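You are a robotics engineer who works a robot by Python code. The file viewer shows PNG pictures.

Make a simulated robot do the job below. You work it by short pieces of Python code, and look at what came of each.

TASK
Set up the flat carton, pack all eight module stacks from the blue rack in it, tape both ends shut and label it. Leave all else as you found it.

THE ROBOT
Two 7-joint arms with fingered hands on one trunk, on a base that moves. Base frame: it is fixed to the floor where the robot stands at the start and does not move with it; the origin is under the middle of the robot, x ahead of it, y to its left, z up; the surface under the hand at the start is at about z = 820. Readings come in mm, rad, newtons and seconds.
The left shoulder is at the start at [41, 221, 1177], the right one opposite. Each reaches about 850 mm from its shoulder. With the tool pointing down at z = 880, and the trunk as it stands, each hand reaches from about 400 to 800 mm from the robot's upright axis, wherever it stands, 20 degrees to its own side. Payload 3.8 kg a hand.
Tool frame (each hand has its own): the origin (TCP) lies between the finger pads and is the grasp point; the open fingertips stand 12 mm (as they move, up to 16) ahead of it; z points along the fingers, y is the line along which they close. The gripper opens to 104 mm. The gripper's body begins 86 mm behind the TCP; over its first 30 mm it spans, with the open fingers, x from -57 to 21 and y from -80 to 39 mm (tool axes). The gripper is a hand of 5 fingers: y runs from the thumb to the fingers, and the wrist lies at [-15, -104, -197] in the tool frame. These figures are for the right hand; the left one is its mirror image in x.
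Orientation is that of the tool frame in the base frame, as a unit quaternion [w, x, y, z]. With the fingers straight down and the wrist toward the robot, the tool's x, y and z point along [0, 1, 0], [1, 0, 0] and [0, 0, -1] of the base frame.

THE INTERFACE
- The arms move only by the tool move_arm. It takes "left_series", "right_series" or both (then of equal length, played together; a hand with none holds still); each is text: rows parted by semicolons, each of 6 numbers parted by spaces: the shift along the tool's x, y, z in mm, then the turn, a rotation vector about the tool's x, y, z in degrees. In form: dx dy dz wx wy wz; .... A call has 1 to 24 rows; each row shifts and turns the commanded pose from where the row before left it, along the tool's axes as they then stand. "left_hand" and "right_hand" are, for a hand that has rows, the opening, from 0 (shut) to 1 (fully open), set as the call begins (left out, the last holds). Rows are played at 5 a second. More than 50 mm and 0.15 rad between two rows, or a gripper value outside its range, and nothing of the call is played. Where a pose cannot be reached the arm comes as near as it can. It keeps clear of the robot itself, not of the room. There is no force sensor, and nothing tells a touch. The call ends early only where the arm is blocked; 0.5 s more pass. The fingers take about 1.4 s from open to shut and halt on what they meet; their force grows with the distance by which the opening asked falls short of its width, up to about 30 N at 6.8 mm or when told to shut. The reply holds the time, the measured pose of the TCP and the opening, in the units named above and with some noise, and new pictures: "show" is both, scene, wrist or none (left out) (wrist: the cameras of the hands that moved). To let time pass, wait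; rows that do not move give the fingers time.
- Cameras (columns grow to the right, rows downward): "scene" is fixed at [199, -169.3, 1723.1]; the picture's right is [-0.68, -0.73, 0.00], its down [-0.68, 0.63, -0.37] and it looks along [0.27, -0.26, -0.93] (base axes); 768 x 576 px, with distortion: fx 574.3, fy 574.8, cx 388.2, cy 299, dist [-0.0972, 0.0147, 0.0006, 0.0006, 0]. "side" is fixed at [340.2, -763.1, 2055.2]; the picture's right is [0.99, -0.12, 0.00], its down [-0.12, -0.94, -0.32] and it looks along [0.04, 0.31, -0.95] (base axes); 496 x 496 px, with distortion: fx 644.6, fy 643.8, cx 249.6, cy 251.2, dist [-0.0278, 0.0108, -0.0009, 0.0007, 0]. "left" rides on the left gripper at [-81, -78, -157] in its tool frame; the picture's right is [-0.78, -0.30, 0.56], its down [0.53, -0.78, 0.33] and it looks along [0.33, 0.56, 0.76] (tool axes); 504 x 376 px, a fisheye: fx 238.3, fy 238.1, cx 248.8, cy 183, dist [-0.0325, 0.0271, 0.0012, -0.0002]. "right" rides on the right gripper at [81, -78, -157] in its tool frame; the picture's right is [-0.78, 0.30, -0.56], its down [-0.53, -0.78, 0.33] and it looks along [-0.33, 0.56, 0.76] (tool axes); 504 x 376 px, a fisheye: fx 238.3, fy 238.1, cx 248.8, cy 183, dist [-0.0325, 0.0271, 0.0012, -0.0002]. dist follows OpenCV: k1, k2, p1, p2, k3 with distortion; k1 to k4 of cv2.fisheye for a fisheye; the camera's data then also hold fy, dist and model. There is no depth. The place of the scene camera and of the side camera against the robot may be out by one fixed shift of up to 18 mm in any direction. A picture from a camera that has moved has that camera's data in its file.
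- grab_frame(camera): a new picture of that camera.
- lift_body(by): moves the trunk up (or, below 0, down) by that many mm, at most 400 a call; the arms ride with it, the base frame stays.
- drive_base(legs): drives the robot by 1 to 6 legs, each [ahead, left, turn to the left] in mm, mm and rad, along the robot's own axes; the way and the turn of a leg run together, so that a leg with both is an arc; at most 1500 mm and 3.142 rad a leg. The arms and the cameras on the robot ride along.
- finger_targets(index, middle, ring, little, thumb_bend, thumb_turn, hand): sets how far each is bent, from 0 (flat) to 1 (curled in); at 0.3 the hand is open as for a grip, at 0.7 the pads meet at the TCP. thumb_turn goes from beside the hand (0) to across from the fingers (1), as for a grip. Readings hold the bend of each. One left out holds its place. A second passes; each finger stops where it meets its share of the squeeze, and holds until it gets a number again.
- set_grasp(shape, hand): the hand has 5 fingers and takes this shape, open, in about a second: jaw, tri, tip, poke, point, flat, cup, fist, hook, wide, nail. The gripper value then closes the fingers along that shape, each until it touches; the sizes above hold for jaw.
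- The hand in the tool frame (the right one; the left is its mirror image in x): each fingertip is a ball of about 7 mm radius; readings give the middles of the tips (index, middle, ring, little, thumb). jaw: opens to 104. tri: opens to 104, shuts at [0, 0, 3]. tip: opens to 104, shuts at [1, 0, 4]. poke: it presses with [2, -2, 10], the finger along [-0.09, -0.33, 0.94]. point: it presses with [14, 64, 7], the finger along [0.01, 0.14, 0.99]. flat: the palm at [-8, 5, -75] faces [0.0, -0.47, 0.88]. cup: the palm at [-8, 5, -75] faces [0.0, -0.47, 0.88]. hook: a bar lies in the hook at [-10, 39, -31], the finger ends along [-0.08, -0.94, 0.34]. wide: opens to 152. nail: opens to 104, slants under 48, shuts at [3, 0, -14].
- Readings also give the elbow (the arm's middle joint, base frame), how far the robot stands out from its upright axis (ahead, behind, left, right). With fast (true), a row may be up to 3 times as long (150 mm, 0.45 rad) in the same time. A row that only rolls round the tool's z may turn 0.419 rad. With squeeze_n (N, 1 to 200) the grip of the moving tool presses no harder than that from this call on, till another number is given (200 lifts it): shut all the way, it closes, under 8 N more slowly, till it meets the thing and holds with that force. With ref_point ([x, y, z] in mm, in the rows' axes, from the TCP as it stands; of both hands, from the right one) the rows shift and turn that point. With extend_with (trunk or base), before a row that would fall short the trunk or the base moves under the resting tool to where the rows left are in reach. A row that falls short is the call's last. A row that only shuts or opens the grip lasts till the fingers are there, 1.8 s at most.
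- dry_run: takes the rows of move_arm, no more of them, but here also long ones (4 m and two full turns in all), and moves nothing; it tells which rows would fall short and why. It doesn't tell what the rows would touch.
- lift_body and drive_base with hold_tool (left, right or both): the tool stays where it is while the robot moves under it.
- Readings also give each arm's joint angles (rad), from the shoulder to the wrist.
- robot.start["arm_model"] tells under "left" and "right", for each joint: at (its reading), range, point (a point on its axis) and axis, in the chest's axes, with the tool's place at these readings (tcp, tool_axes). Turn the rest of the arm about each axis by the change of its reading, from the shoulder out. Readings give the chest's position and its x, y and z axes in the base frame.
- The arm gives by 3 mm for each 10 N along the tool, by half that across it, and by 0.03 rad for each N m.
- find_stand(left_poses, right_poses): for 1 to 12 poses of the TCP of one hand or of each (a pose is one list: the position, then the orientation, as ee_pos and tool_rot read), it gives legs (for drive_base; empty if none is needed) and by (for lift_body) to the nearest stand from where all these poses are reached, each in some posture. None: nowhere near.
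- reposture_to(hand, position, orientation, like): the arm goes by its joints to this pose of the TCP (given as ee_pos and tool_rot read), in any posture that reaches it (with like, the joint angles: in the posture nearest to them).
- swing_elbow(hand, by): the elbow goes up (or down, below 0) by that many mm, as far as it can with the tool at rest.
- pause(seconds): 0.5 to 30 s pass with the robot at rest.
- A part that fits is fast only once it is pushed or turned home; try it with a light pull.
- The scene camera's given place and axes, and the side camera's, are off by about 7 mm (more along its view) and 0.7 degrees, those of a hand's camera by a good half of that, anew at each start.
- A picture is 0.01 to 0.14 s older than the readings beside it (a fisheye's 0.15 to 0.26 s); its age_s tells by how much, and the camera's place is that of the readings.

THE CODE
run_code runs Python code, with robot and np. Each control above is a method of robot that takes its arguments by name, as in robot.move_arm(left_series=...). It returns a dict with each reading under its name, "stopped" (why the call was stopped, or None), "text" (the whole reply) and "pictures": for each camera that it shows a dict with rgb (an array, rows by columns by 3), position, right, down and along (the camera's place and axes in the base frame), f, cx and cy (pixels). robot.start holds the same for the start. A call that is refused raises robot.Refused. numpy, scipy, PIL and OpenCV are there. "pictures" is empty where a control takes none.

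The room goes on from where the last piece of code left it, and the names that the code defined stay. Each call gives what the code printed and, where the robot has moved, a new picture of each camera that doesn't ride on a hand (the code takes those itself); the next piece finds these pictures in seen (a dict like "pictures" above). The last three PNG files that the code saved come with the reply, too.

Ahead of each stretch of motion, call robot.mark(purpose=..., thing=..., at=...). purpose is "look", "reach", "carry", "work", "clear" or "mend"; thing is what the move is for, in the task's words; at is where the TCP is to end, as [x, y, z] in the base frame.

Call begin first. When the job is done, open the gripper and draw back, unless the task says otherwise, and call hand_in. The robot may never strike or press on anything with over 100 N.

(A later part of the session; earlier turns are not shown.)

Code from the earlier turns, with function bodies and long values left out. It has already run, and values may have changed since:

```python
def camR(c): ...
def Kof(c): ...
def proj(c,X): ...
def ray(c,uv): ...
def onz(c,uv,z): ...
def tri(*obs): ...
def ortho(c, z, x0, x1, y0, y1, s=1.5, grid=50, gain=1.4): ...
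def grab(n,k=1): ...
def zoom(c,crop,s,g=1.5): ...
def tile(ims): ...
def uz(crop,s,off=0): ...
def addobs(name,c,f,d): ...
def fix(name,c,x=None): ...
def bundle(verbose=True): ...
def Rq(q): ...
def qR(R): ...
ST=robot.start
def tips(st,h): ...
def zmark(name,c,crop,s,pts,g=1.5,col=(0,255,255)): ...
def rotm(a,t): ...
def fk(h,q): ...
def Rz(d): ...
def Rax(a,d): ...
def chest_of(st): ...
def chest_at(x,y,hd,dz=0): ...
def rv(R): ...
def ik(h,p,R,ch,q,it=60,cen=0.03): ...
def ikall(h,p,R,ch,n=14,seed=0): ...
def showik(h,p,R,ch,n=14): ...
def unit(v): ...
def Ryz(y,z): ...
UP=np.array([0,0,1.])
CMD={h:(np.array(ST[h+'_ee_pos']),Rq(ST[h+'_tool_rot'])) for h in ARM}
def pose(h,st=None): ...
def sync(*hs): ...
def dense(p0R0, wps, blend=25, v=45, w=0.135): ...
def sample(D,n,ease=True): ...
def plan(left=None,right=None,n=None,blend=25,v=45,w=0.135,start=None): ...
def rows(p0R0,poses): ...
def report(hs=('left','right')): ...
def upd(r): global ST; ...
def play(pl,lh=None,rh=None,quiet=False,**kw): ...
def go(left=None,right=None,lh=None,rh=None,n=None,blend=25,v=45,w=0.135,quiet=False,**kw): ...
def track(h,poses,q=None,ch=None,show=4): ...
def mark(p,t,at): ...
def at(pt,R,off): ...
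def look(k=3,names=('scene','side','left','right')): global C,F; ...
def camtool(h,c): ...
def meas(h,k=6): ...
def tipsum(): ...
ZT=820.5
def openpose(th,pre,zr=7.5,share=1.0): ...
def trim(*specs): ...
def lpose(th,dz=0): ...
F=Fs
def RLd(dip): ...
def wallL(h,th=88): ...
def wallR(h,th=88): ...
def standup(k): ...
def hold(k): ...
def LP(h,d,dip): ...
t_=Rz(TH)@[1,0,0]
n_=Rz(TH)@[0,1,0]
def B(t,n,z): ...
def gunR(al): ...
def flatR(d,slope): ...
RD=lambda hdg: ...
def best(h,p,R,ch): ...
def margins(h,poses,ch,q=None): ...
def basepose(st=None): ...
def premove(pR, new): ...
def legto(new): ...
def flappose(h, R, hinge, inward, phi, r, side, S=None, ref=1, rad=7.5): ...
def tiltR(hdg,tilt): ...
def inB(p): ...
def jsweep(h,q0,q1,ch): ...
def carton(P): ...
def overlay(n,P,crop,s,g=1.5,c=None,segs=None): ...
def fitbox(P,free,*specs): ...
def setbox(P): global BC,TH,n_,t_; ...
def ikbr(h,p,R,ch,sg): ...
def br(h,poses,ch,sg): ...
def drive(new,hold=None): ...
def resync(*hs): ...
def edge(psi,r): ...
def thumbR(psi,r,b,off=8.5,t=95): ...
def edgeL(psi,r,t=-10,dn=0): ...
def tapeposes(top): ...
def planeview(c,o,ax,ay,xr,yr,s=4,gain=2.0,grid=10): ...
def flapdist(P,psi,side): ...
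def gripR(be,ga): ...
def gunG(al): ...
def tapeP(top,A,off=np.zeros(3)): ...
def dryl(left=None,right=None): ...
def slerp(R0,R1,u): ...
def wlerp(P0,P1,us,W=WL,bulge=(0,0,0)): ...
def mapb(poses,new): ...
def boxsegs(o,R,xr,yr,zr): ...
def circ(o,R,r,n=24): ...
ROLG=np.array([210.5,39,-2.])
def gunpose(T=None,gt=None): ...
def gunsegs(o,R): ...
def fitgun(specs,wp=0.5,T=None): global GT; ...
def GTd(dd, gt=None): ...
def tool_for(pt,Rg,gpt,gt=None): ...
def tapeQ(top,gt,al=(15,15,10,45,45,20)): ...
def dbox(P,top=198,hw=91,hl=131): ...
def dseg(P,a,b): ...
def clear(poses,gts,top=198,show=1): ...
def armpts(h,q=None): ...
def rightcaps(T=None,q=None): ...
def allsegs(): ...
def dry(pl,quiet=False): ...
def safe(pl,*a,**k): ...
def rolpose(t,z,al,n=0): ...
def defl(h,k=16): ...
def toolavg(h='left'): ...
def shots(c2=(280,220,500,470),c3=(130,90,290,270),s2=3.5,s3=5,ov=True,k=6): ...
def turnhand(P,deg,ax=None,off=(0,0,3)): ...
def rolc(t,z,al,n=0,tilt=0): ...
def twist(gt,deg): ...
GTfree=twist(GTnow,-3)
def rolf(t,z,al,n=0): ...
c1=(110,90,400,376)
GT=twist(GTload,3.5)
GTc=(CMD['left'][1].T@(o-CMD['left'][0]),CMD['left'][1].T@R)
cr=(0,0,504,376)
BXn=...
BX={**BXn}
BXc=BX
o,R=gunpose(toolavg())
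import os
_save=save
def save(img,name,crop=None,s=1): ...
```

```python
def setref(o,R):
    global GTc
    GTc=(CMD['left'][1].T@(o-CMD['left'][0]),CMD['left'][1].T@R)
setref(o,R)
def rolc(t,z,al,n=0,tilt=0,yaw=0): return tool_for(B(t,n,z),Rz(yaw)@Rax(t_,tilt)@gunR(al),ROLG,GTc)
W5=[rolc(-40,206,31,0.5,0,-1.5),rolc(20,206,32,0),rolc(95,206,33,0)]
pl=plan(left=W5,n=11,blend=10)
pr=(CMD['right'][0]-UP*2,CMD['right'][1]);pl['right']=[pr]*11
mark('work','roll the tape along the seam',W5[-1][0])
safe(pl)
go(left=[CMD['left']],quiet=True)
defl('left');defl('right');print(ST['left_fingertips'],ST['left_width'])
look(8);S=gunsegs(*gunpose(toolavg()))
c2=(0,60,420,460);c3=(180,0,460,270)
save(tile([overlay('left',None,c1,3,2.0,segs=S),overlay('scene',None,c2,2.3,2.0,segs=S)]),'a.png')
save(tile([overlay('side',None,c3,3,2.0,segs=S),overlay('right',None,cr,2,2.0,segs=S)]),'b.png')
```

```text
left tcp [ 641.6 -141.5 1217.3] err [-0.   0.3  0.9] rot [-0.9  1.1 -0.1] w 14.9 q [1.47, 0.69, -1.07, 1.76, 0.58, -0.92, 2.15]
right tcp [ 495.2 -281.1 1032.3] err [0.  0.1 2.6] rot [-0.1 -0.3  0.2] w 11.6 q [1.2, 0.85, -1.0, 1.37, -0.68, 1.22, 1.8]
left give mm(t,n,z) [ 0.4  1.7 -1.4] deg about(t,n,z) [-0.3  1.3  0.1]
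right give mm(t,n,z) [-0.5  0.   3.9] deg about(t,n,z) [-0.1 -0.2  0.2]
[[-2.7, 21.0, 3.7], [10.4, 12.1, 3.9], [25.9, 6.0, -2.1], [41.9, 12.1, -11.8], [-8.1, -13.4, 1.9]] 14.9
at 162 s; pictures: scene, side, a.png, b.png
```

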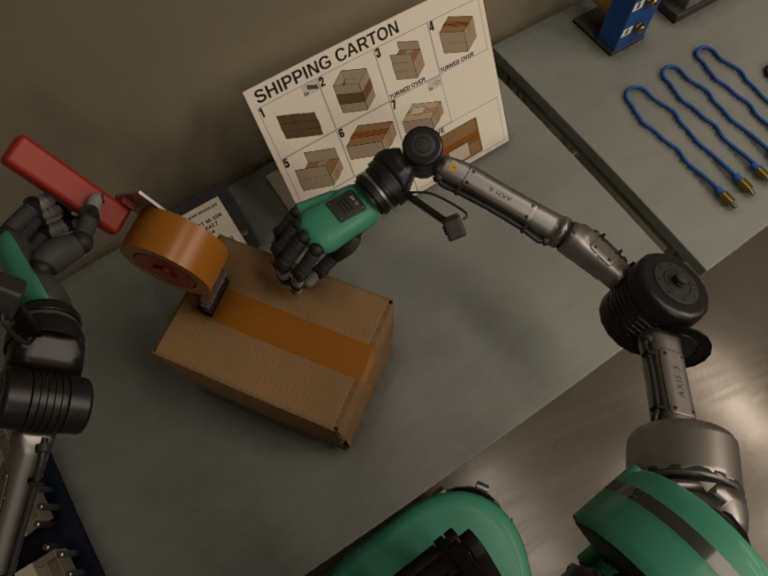

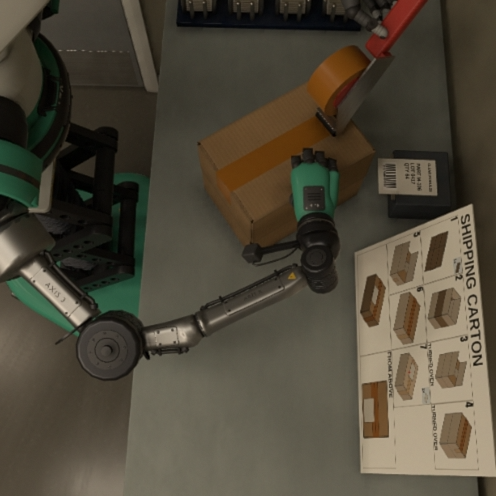

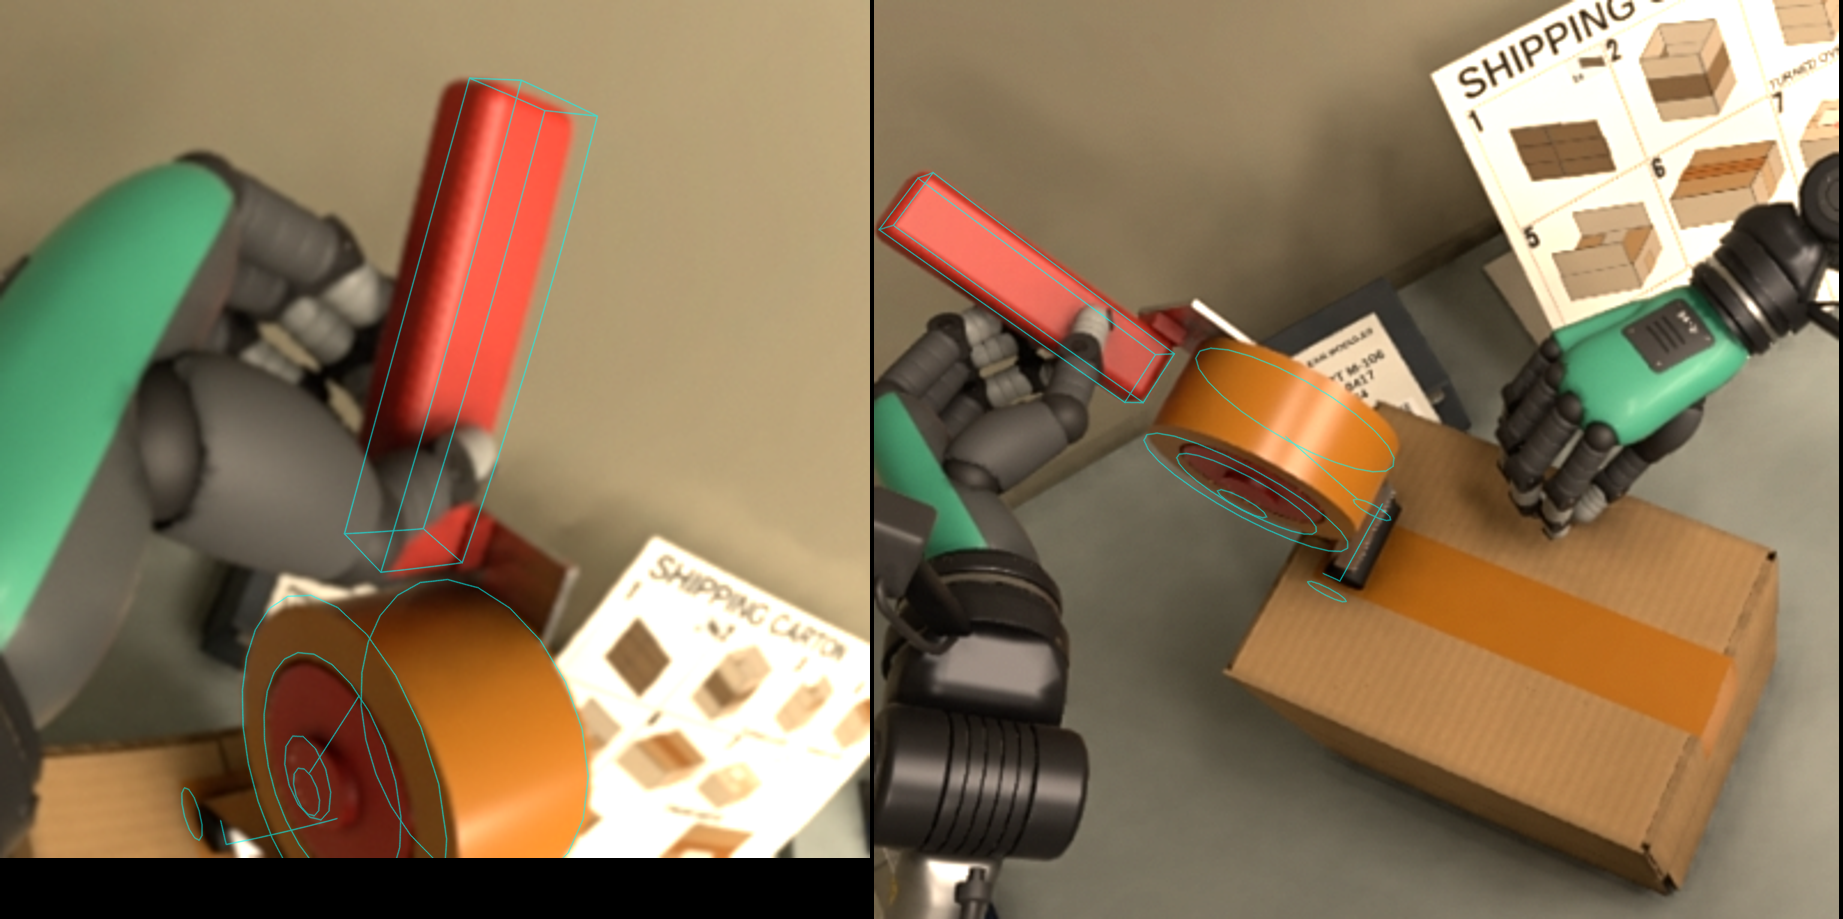

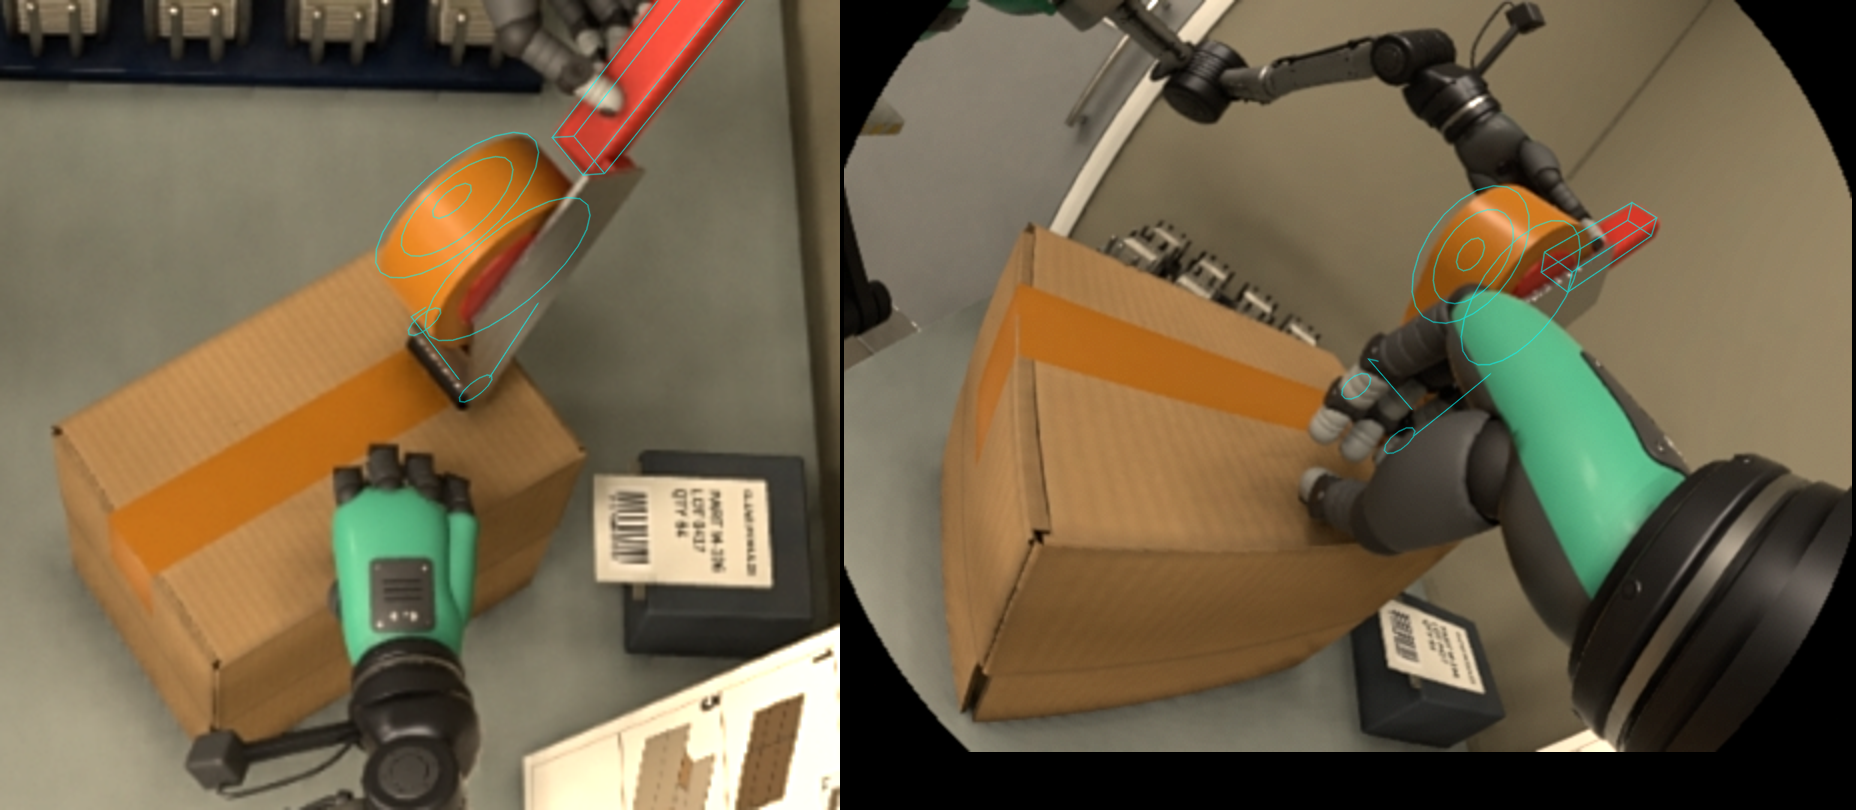

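```python
o,R=fitgun([('left',uz(c1,3,0),{'knob':(312,785),'tail':(510,108),'rol':(212,826)}),('scene',uz(c2,2.3,874),{'tail':(903,200),'knob':(1250,492),'rol':(1346,580)}),('side',uz(c3,3,0),{'rolb':(468,397)}),('right',uz(cr,2,844),{'tail':(1640,218)})],wp=0.15,T=toolavg())
print(inB(o+R@ROLG),[np.array([v@t_,v@n_,v[2]]).round(3).tolist() for v in R.T]);setref(o,R);GTtop=GT
print(np.degrees(rv(GTfree[1].T@GT[1])).round(1))
def rolg(t,z,al,tw,n=0):
    # tw: twist of the gun in the grip, 0 = hanging free, + = head pushed back
    g=twist(GTfree,tw) if tw<=0 else (GTfree[0]+(GTtop[0]-GTfree[0])*tw/33,slerp(GTfree[1],GTtop[1],min(tw/33,1)))
    return tool_for(B(t,n,z),gunR(al),ROLG,g)
for new in [(-21.2,-104.8,-6.7),(-21.2,-104.8,-22)]:
  for al in(50,60,70):
    path=[rolg(125,206,al-10,25),rolg(135,206,al,8),rolg(144,194,al,-10),rolg(144,190,al,-25),rolg(144,145,al,-25)]
    r=robot.dry_run(left_series=rows(CMD['left'],mapb(path,new)),right_series=rows(CMD['right'],mapb([CMD['right']]*5,new)));print(new,al,[l[:230] for l in r['text'].split('\n') if 'fingertips' not in l])
```

```text
shift [ 0.4 -0.3  0.6] rot(gun axes) [ 0.8 -1.2 -2.2] resid [2.5 4.6 1.4 2.1 4.  2.4 2.5 2.6]
tips in gun [[-9.3, 15.1, 2.1], [5.9, 15.8, -2.3], [19.4, 18.6, -13.4], [24.7, 30.4, -28.3], [7.8, -15.3, 2.8]]
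[ 87.4  -4.5 206.4] [[-0.581, -0.021, -0.814], [0.814, -0.015, -0.581], [-0.001, -1.0, 0.026]]
[  5.1  -5.  -30.7]
(-21.2, -104.8, -6.7) 50 ['every row is in reach']
(-21.2, -104.8, -6.7) 60 ['left hand would fall short: row 4, 5 (row 4: the arm is stretched; short by 3.0 mm and 0.209 rad; the last pose is in reach with the trunk moved by -100.0 mm; with extend_with the robot looks for a place from which the rows are in']
(-21.2, -104.8, -6.7) 70 ['left hand would fall short: row 3, 4, 5 (row 3: the arm is stretched; short by 13.0 mm and 0.262 rad; no clear posture reaches the last pose from here; it does with the base 100.0 mm ahead and 0.0 to the left; with extend_with the']
(-21.2, -104.8, -22) 50 ['every row is in reach']
(-21.2, -104.8, -22) 60 ['every row is in reach']
(-21.2, -104.8, -22) 70 ['every row is in reach']
at 162 s; pictures: scene, side
```

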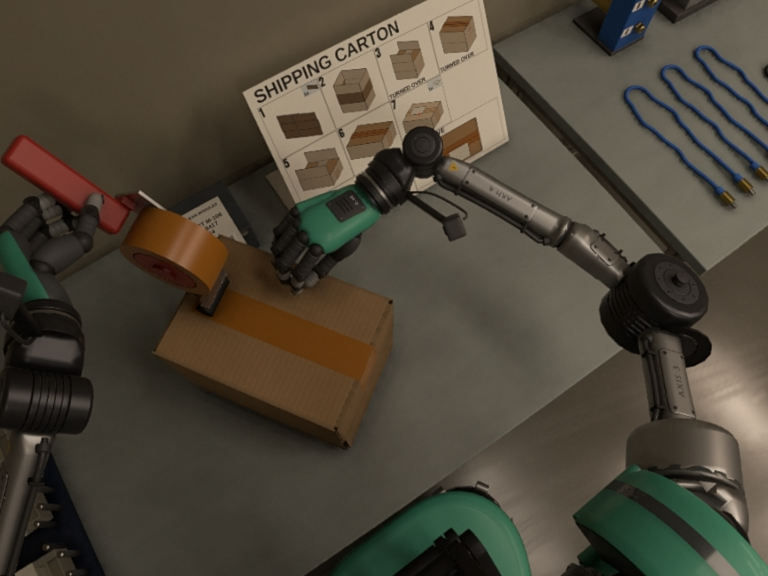

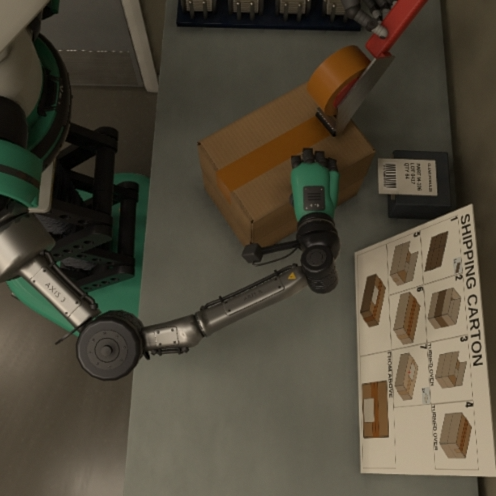

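```python
WA=[rolc(108,206.4,42,-2.5),rolc(126,206.4,48,-1)]
PA=WA[-1];PB=turnhand(PA,26);PB=(PB[0]-UP*1.0,PB[1])
p1=plan(left=WA,n=6,blend=5);p2=plan(left=[PB],n=6,start={'left':PA})
mark('work','roll the tape to the far edge',PB[0])
safe({'left':p1['left']+p2['left']})
go(left=[CMD['left']],quiet=True)
defl('left');defl('right');print(ST['left_fingertips'],ST['left_width'])
GT=twist(GTtop,-26)
look(8);S=gunsegs(*gunpose(toolavg()))
c1=(60,90,400,376);c2=(0,150,300,400);c3=(270,0,470,190)
save(tile([overlay('left',None,c1,2.6,2.0,segs=S),overlay('scene',None,c2,3.2,2.0,segs=S)]),'a.png')
save(tile([overlay('side',None,c3,4.2,2.0,segs=S),overlay('right',None,(220,40,480,260),3.6,2.0,segs=S)]),'b.png')
```

```text
left tcp [ 712.8 -110.4 1190.5] err [-0.2 -0.2 -1.4] rot [-0.4  1.1 -0. ] w 13.7 q [1.57, 0.5, -0.97, 1.14, 1.28, -1.08, 1.85]
left give mm(t,n,z) [-2.1 -1.1 -4. ] deg about(t,n,z) [ 0.1  0.9 -0.1]
right give mm(t,n,z) [-0.3  0.   4. ] deg about(t,n,z) [-0.1 -0.2  0.2]
[[-7.3, 17.2, 3.9], [9.8, 13.7, 4.1], [26.8, 10.4, 0.4], [41.9, 12.1, -11.8], [0.8, -15.9, 2.7]] 13.7
at 165 s; pictures: scene, side, a.png, b.png
```

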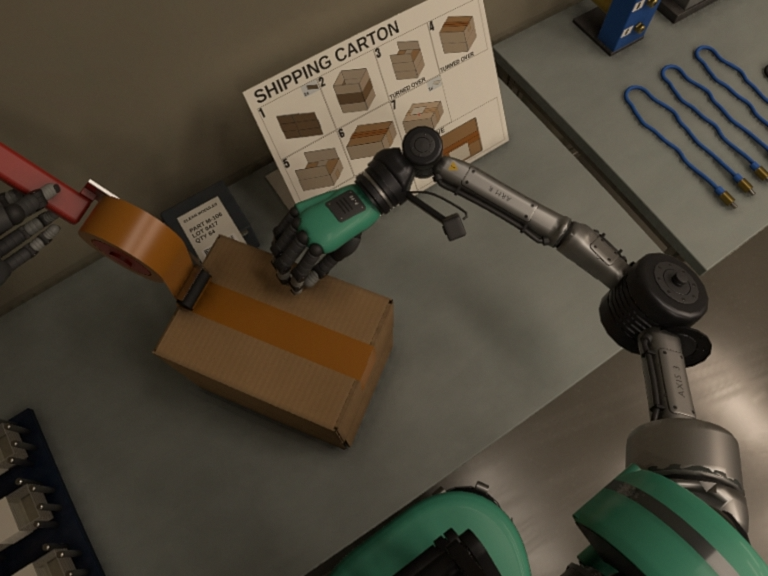

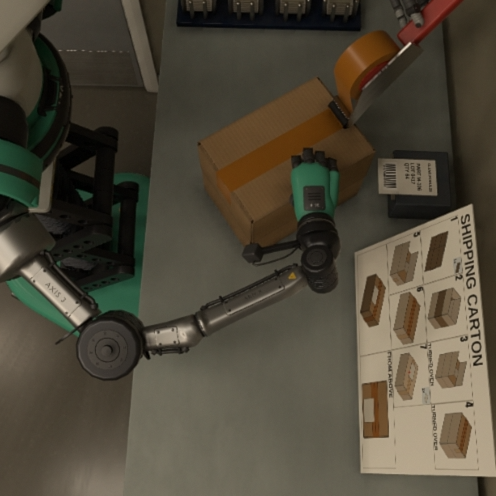

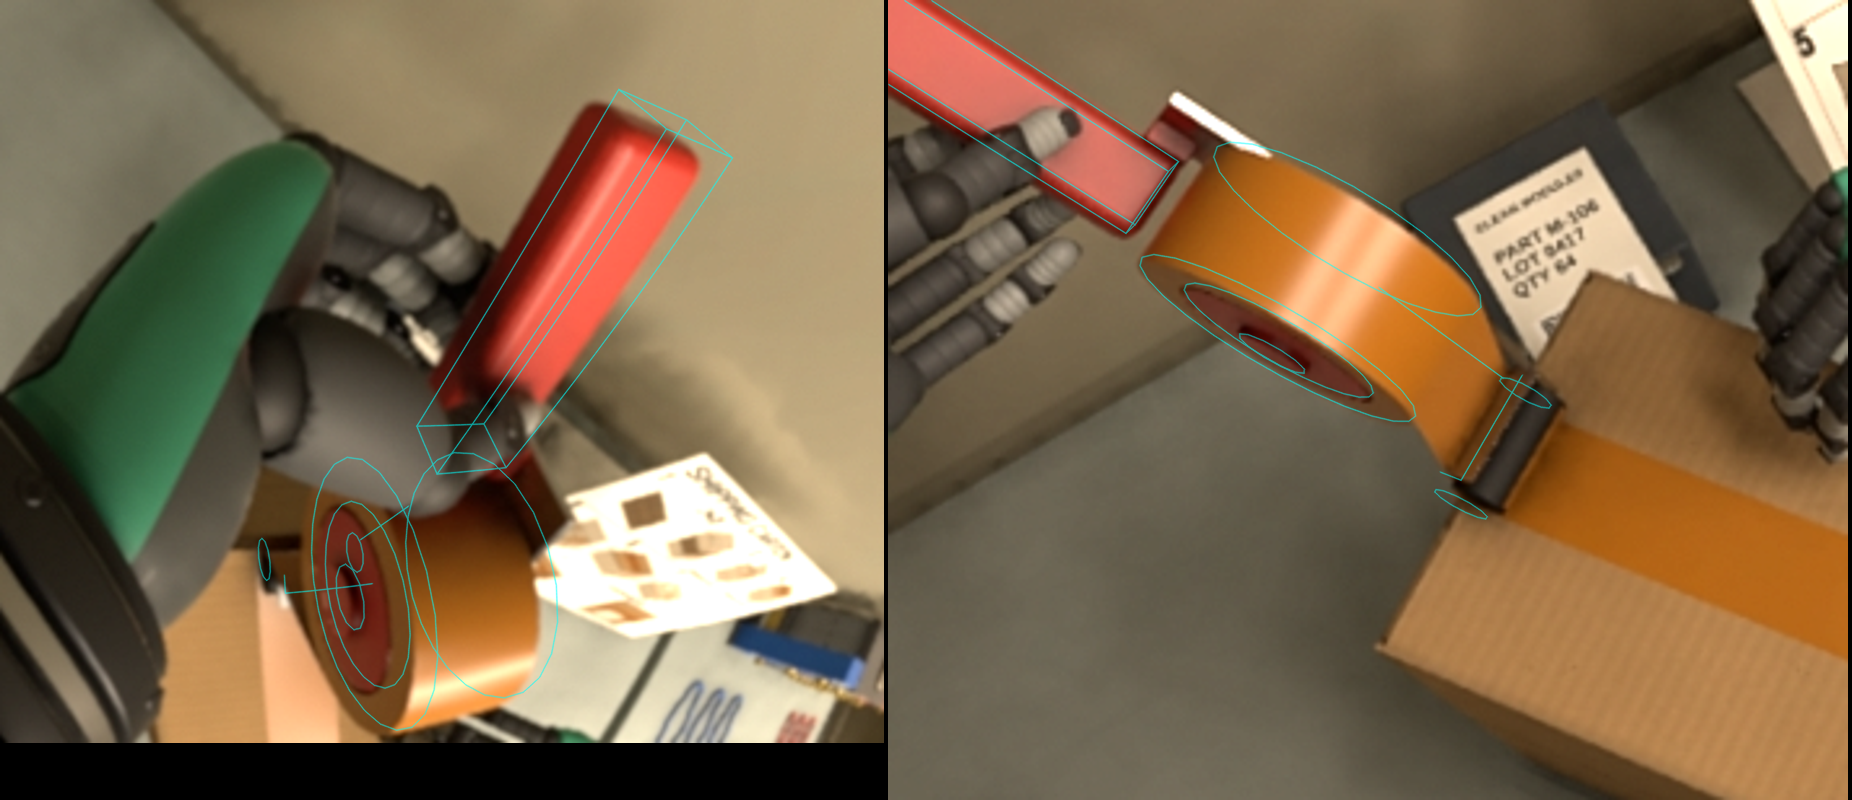

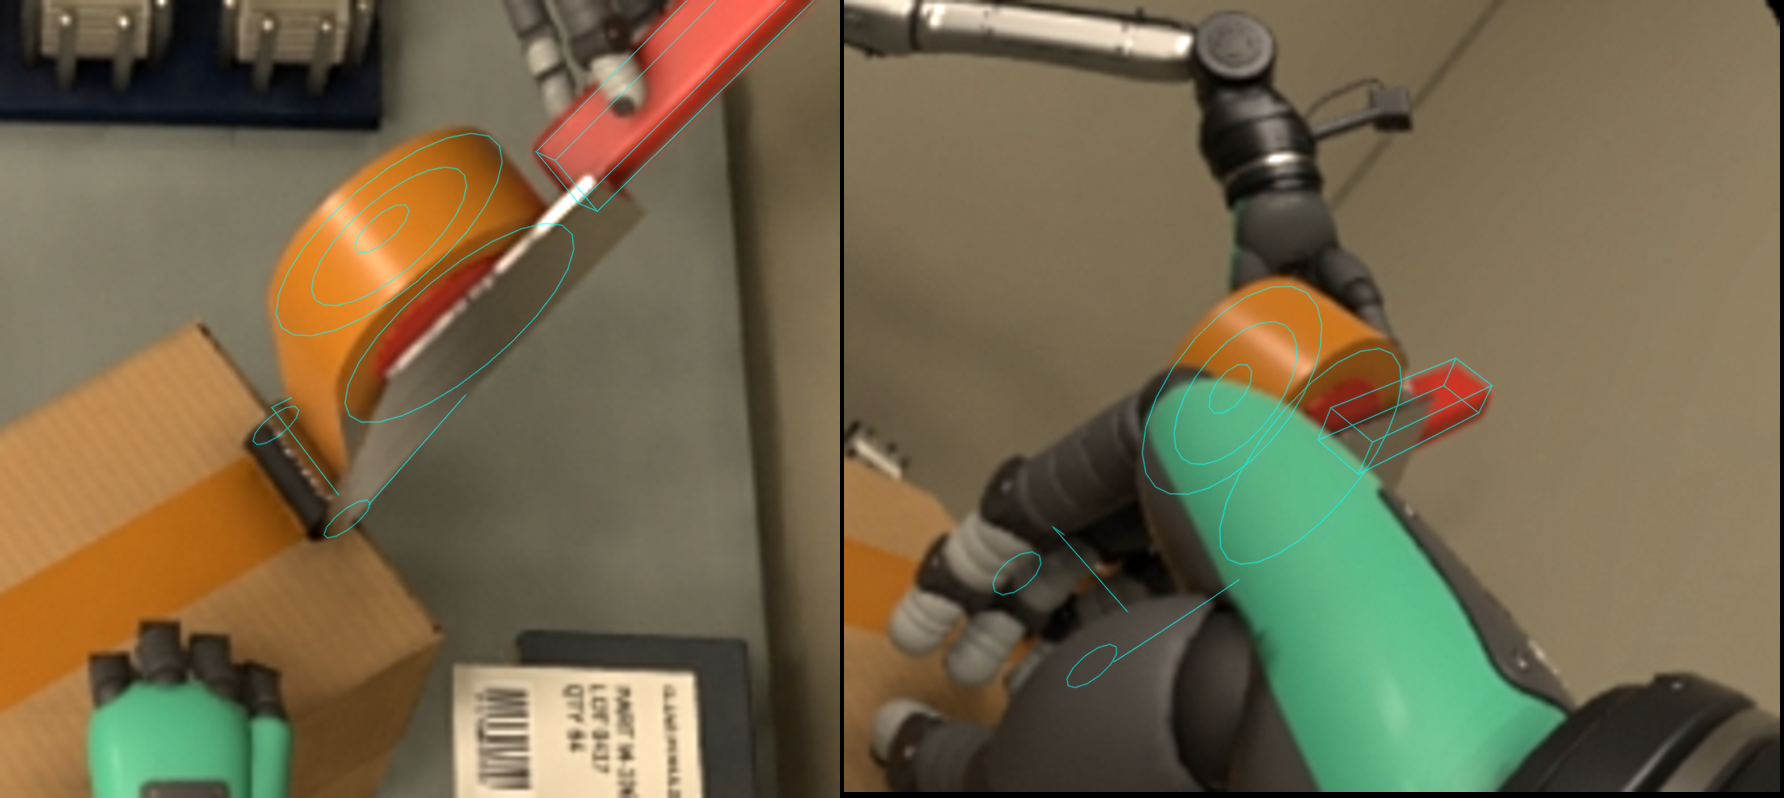

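```python
c5=(220,40,480,260)
o,R=fitgun([('left',uz(c1,2.6,0),{'knob':(347,600),'tail':(642,135),'rol':(268,572)}),('scene',uz(c2,3.2,888),{'knob':(1268,357),'rol':(1478,498),'rolb':(1538,393)}),('side',uz(c3,4.2,0),{'rol':(268,432),'rolb':(335,520)}),('right',uz(c5,3.6,844),{'tail':(1468,388)})],wp=0.1,T=toolavg())
print(inB(o+R@ROLG),[np.array([v@t_,v@n_,v[2]]).round(3).tolist() for v in R.T]);setref(o,R);GTe=GT
print(np.degrees(rv(GTfree[1].T@GT[1])).round(1),inB(CMD['left'][0]))
S=gunsegs(o,R);X,E=carton(BXc);S+=[(X[a],X[b]) for a,b in E if a[0] in'wgb' and b[0] in'wgb']
save(tile([overlay('left',None,(60,220,300,376),4,2.2,segs=S),overlay('scene',None,(130,220,260,370),6,2.0,segs=S)]),'a.png')
save(tile([overlay('side',None,(300,60,390,170),8,2.0,segs=S),zoom(F['left'],(110,260,230,376),7,2.6)]),'b.png')
```

```text
shift [ 1.7  0.4 -1.1] rot(gun axes) [ 2.1 -0.  -2.1] resid [1.6 6.4 0.9 1.6 2.4 0.6 0.5 1.9 3.6]
tips in gun [[-8.2, 16.0, 1.9], [8.3, 16.4, -4.0], [23.2, 16.4, -13.5], [32.3, 19.6, -30.5], [7.2, -14.3, -0.5]]
[117.8  -2.3 205.4] [[-0.763, 0.009, -0.647], [0.646, -0.039, -0.762], [-0.032, -0.999, 0.024]]
[ 6.  -6.  -6.7] [252.7  -1.3 371.4]
at 165 s; pictures: a.png, b.png
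```

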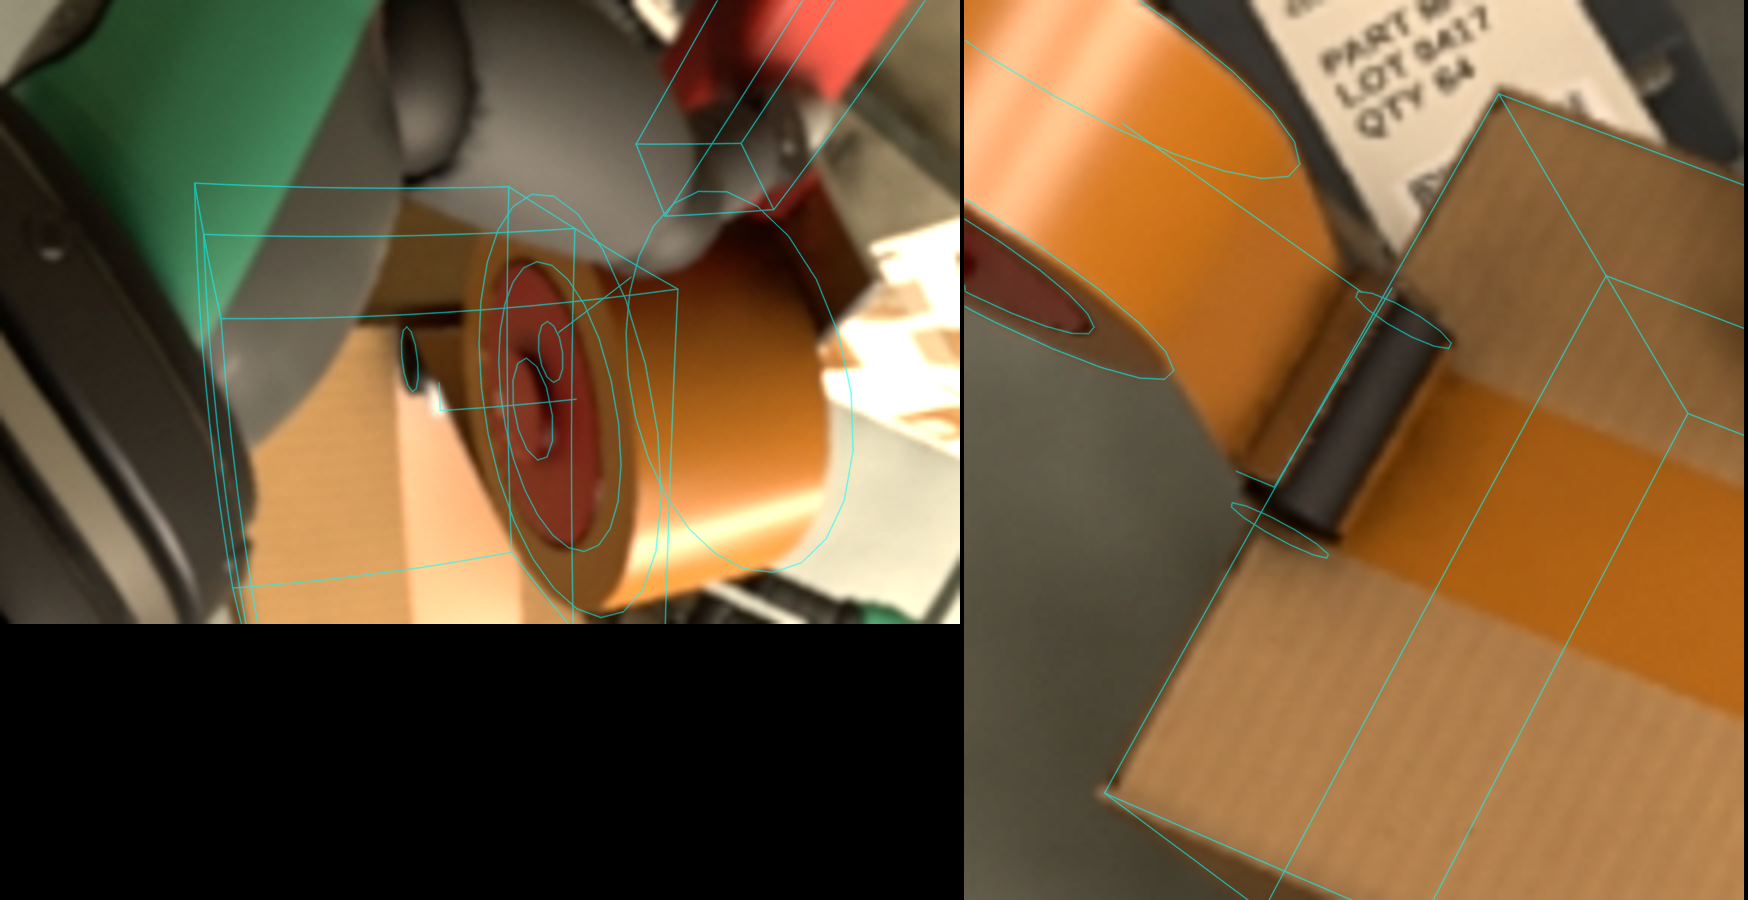

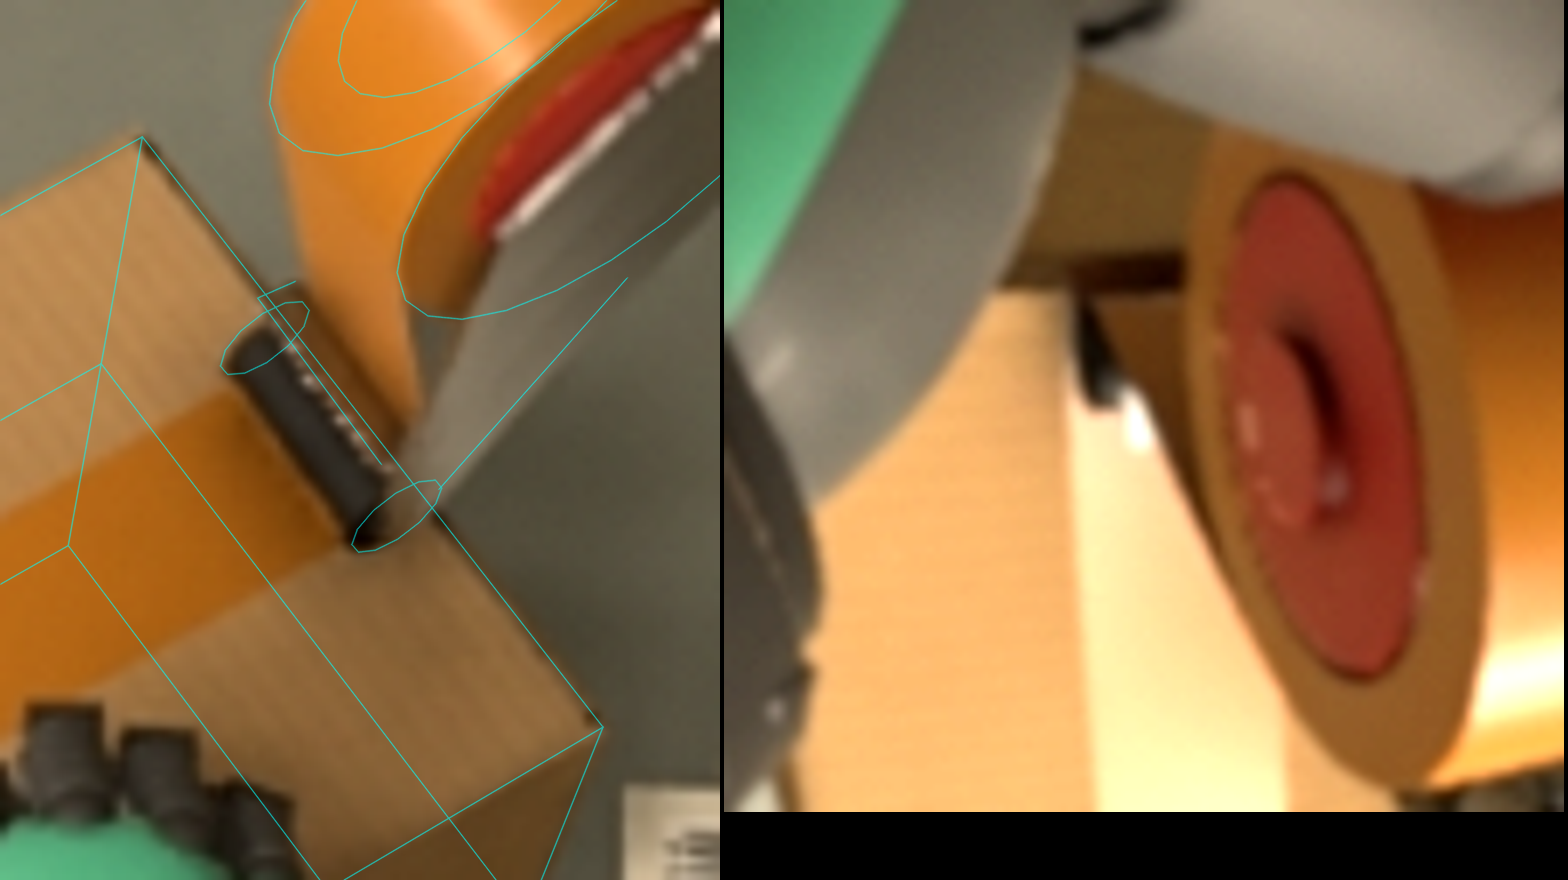

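```python
WC=[rolc(128,205.6,50,-1),turnhand(rolc(139.5,204.5,50,0),9),turnhand(rolc(144.5,193,50,0),13),turnhand(rolc(143.4,186,51,0),24)]
mark('work','roll the tape round the far edge',WC[-1][0])
safe(plan(left=WC,n=10,blend=1))
go(left=[CMD['left']],quiet=True)
defl('left');defl('right');print(ST['left_fingertips'],ST['left_width'])
GT=twist(GTe,-24)
look(8);S=gunsegs(*gunpose(toolavg()))
c1=(20,90,400,376);c2=(0,170,280,400);c3=(290,0,480,180)
save(tile([overlay('left',None,c1,2.6,2.0,segs=S),overlay('scene',None,c2,3.2,2.0,segs=S)]),'a.png')
save(tile([overlay('side',None,c3,4.2,2.0,segs=S),zoom(F['left'],(50,200,230,376),5,2.6)]),'b.png')
```

```text
left tcp [ 739.7  -95.3 1165.6] err [ 1.  -0.1 -3.6] rot [-0.  -0.3 -0.2] w 13.0 q [1.74, 0.22, -0.91, 0.42, 1.52, -1.3, 1.65]
left give mm(t,n,z) [ 1.   0.4 -5.2] deg about(t,n,z) [ 0.1 -0.3 -0.2]
right give mm(t,n,z) [-0.1  0.2  3.6] deg about(t,n,z) [-0.1 -0.2  0.2]
[[-5.4, 12.1, 1.1], [10.8, 14.6, 3.8], [27.2, 16.9, 0.1], [41.9, 12.1, -11.8], [6.0, -18.4, 3.6]] 12.9
at 168 s; pictures: scene, side, a.png, b.png
```

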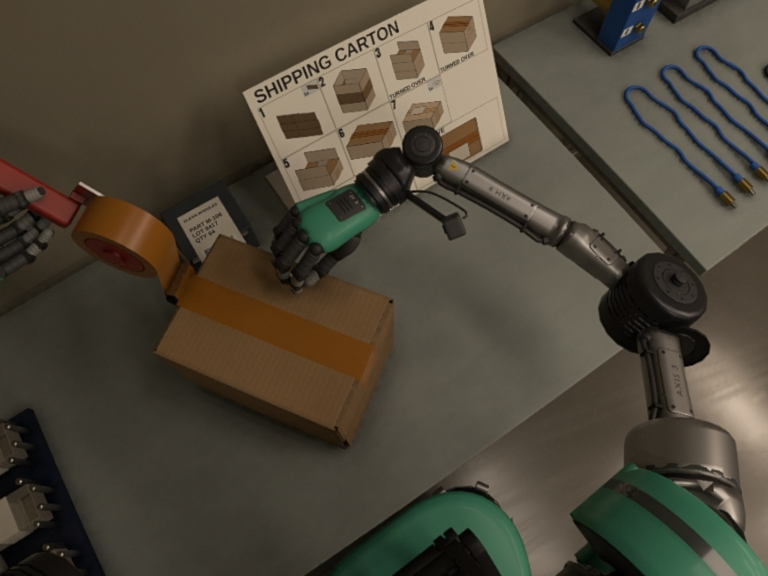

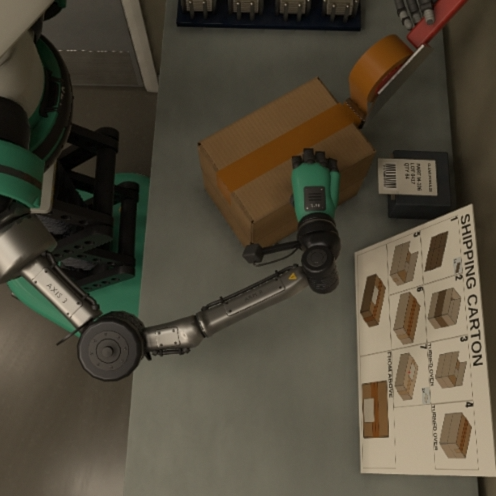

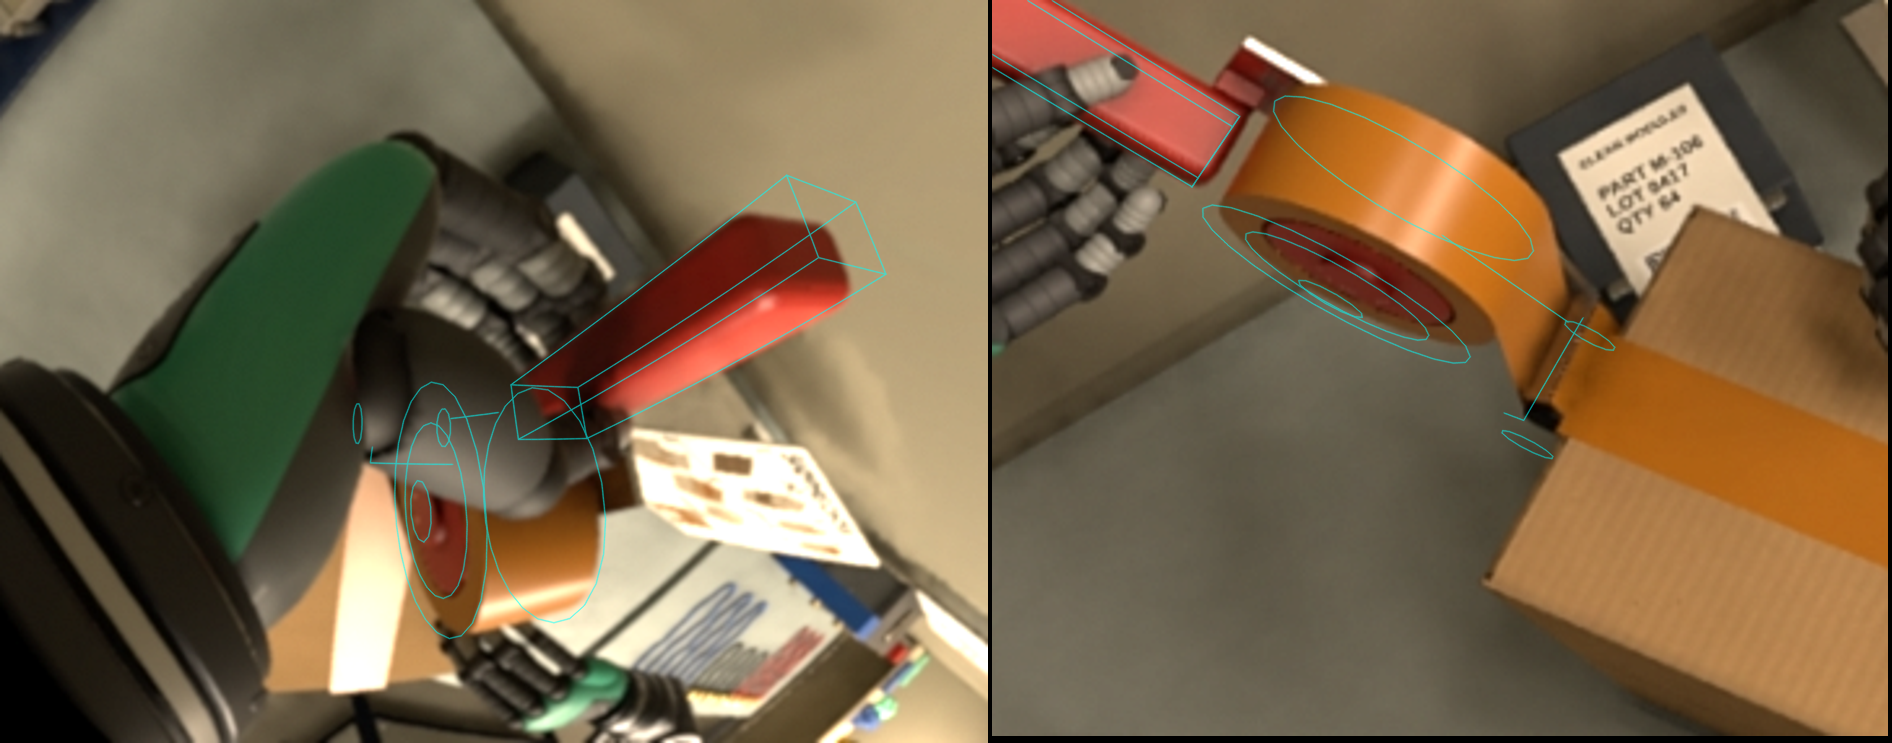

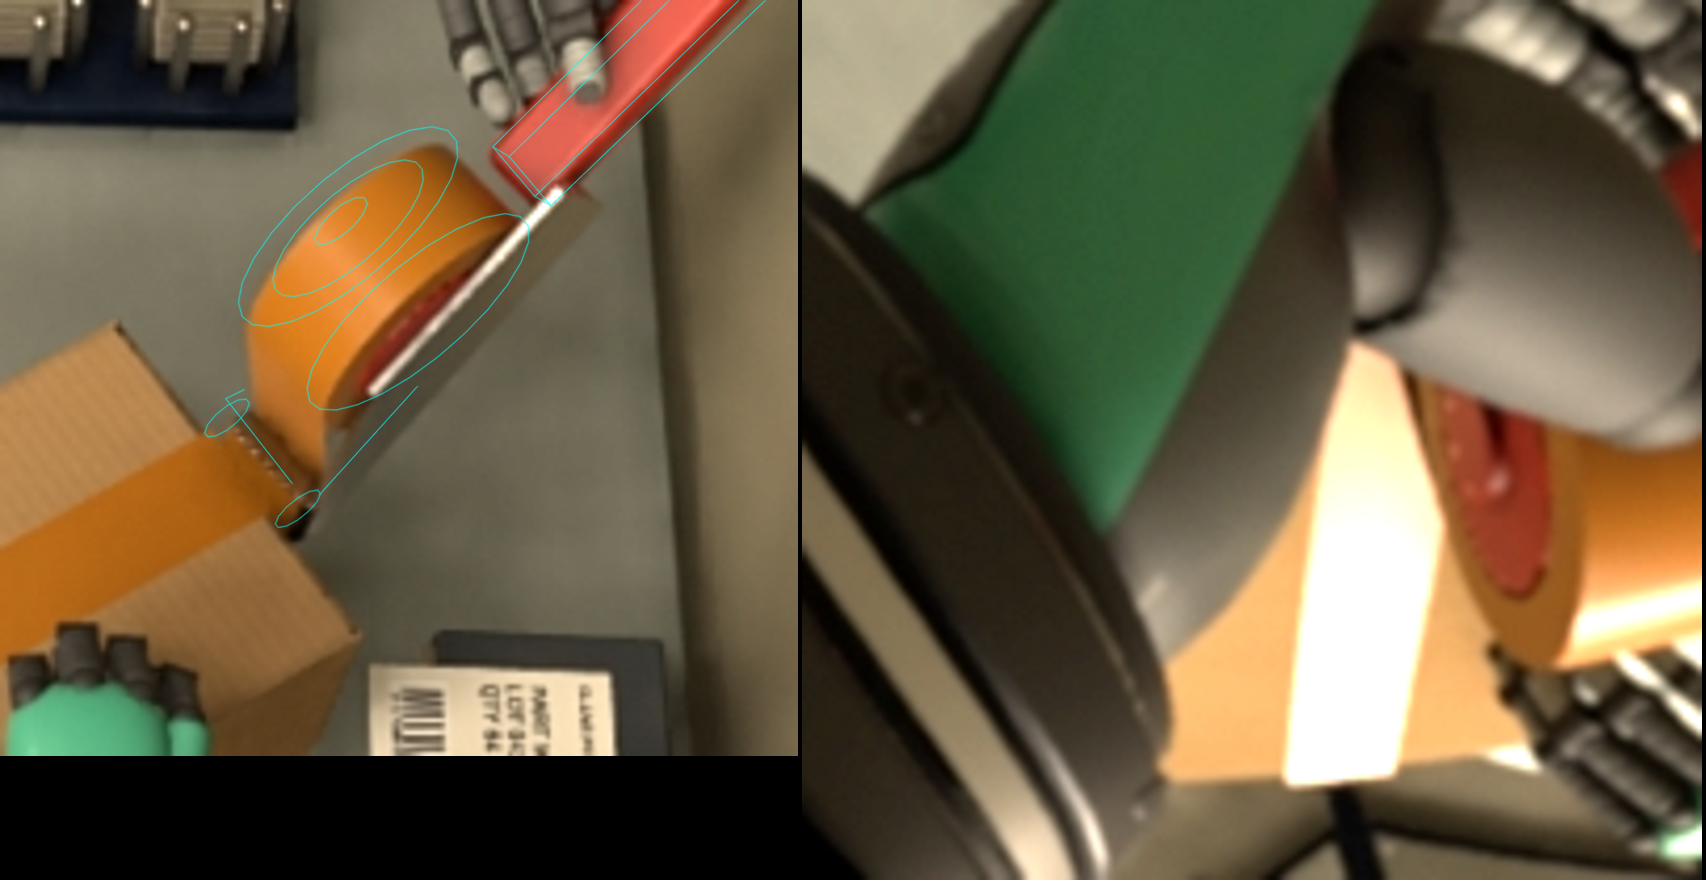

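```python
look(12)
save(tile([zoom(F['scene'],(150,245,225,325),11,2.4),zoom(F['side'],(325,85,385,145),14,2.4)]),'a.png')
print(ST['left_elbow'])
```

```text
[343.5, 119.1, 1209.4]
at 168 s; pictures: a.png
```

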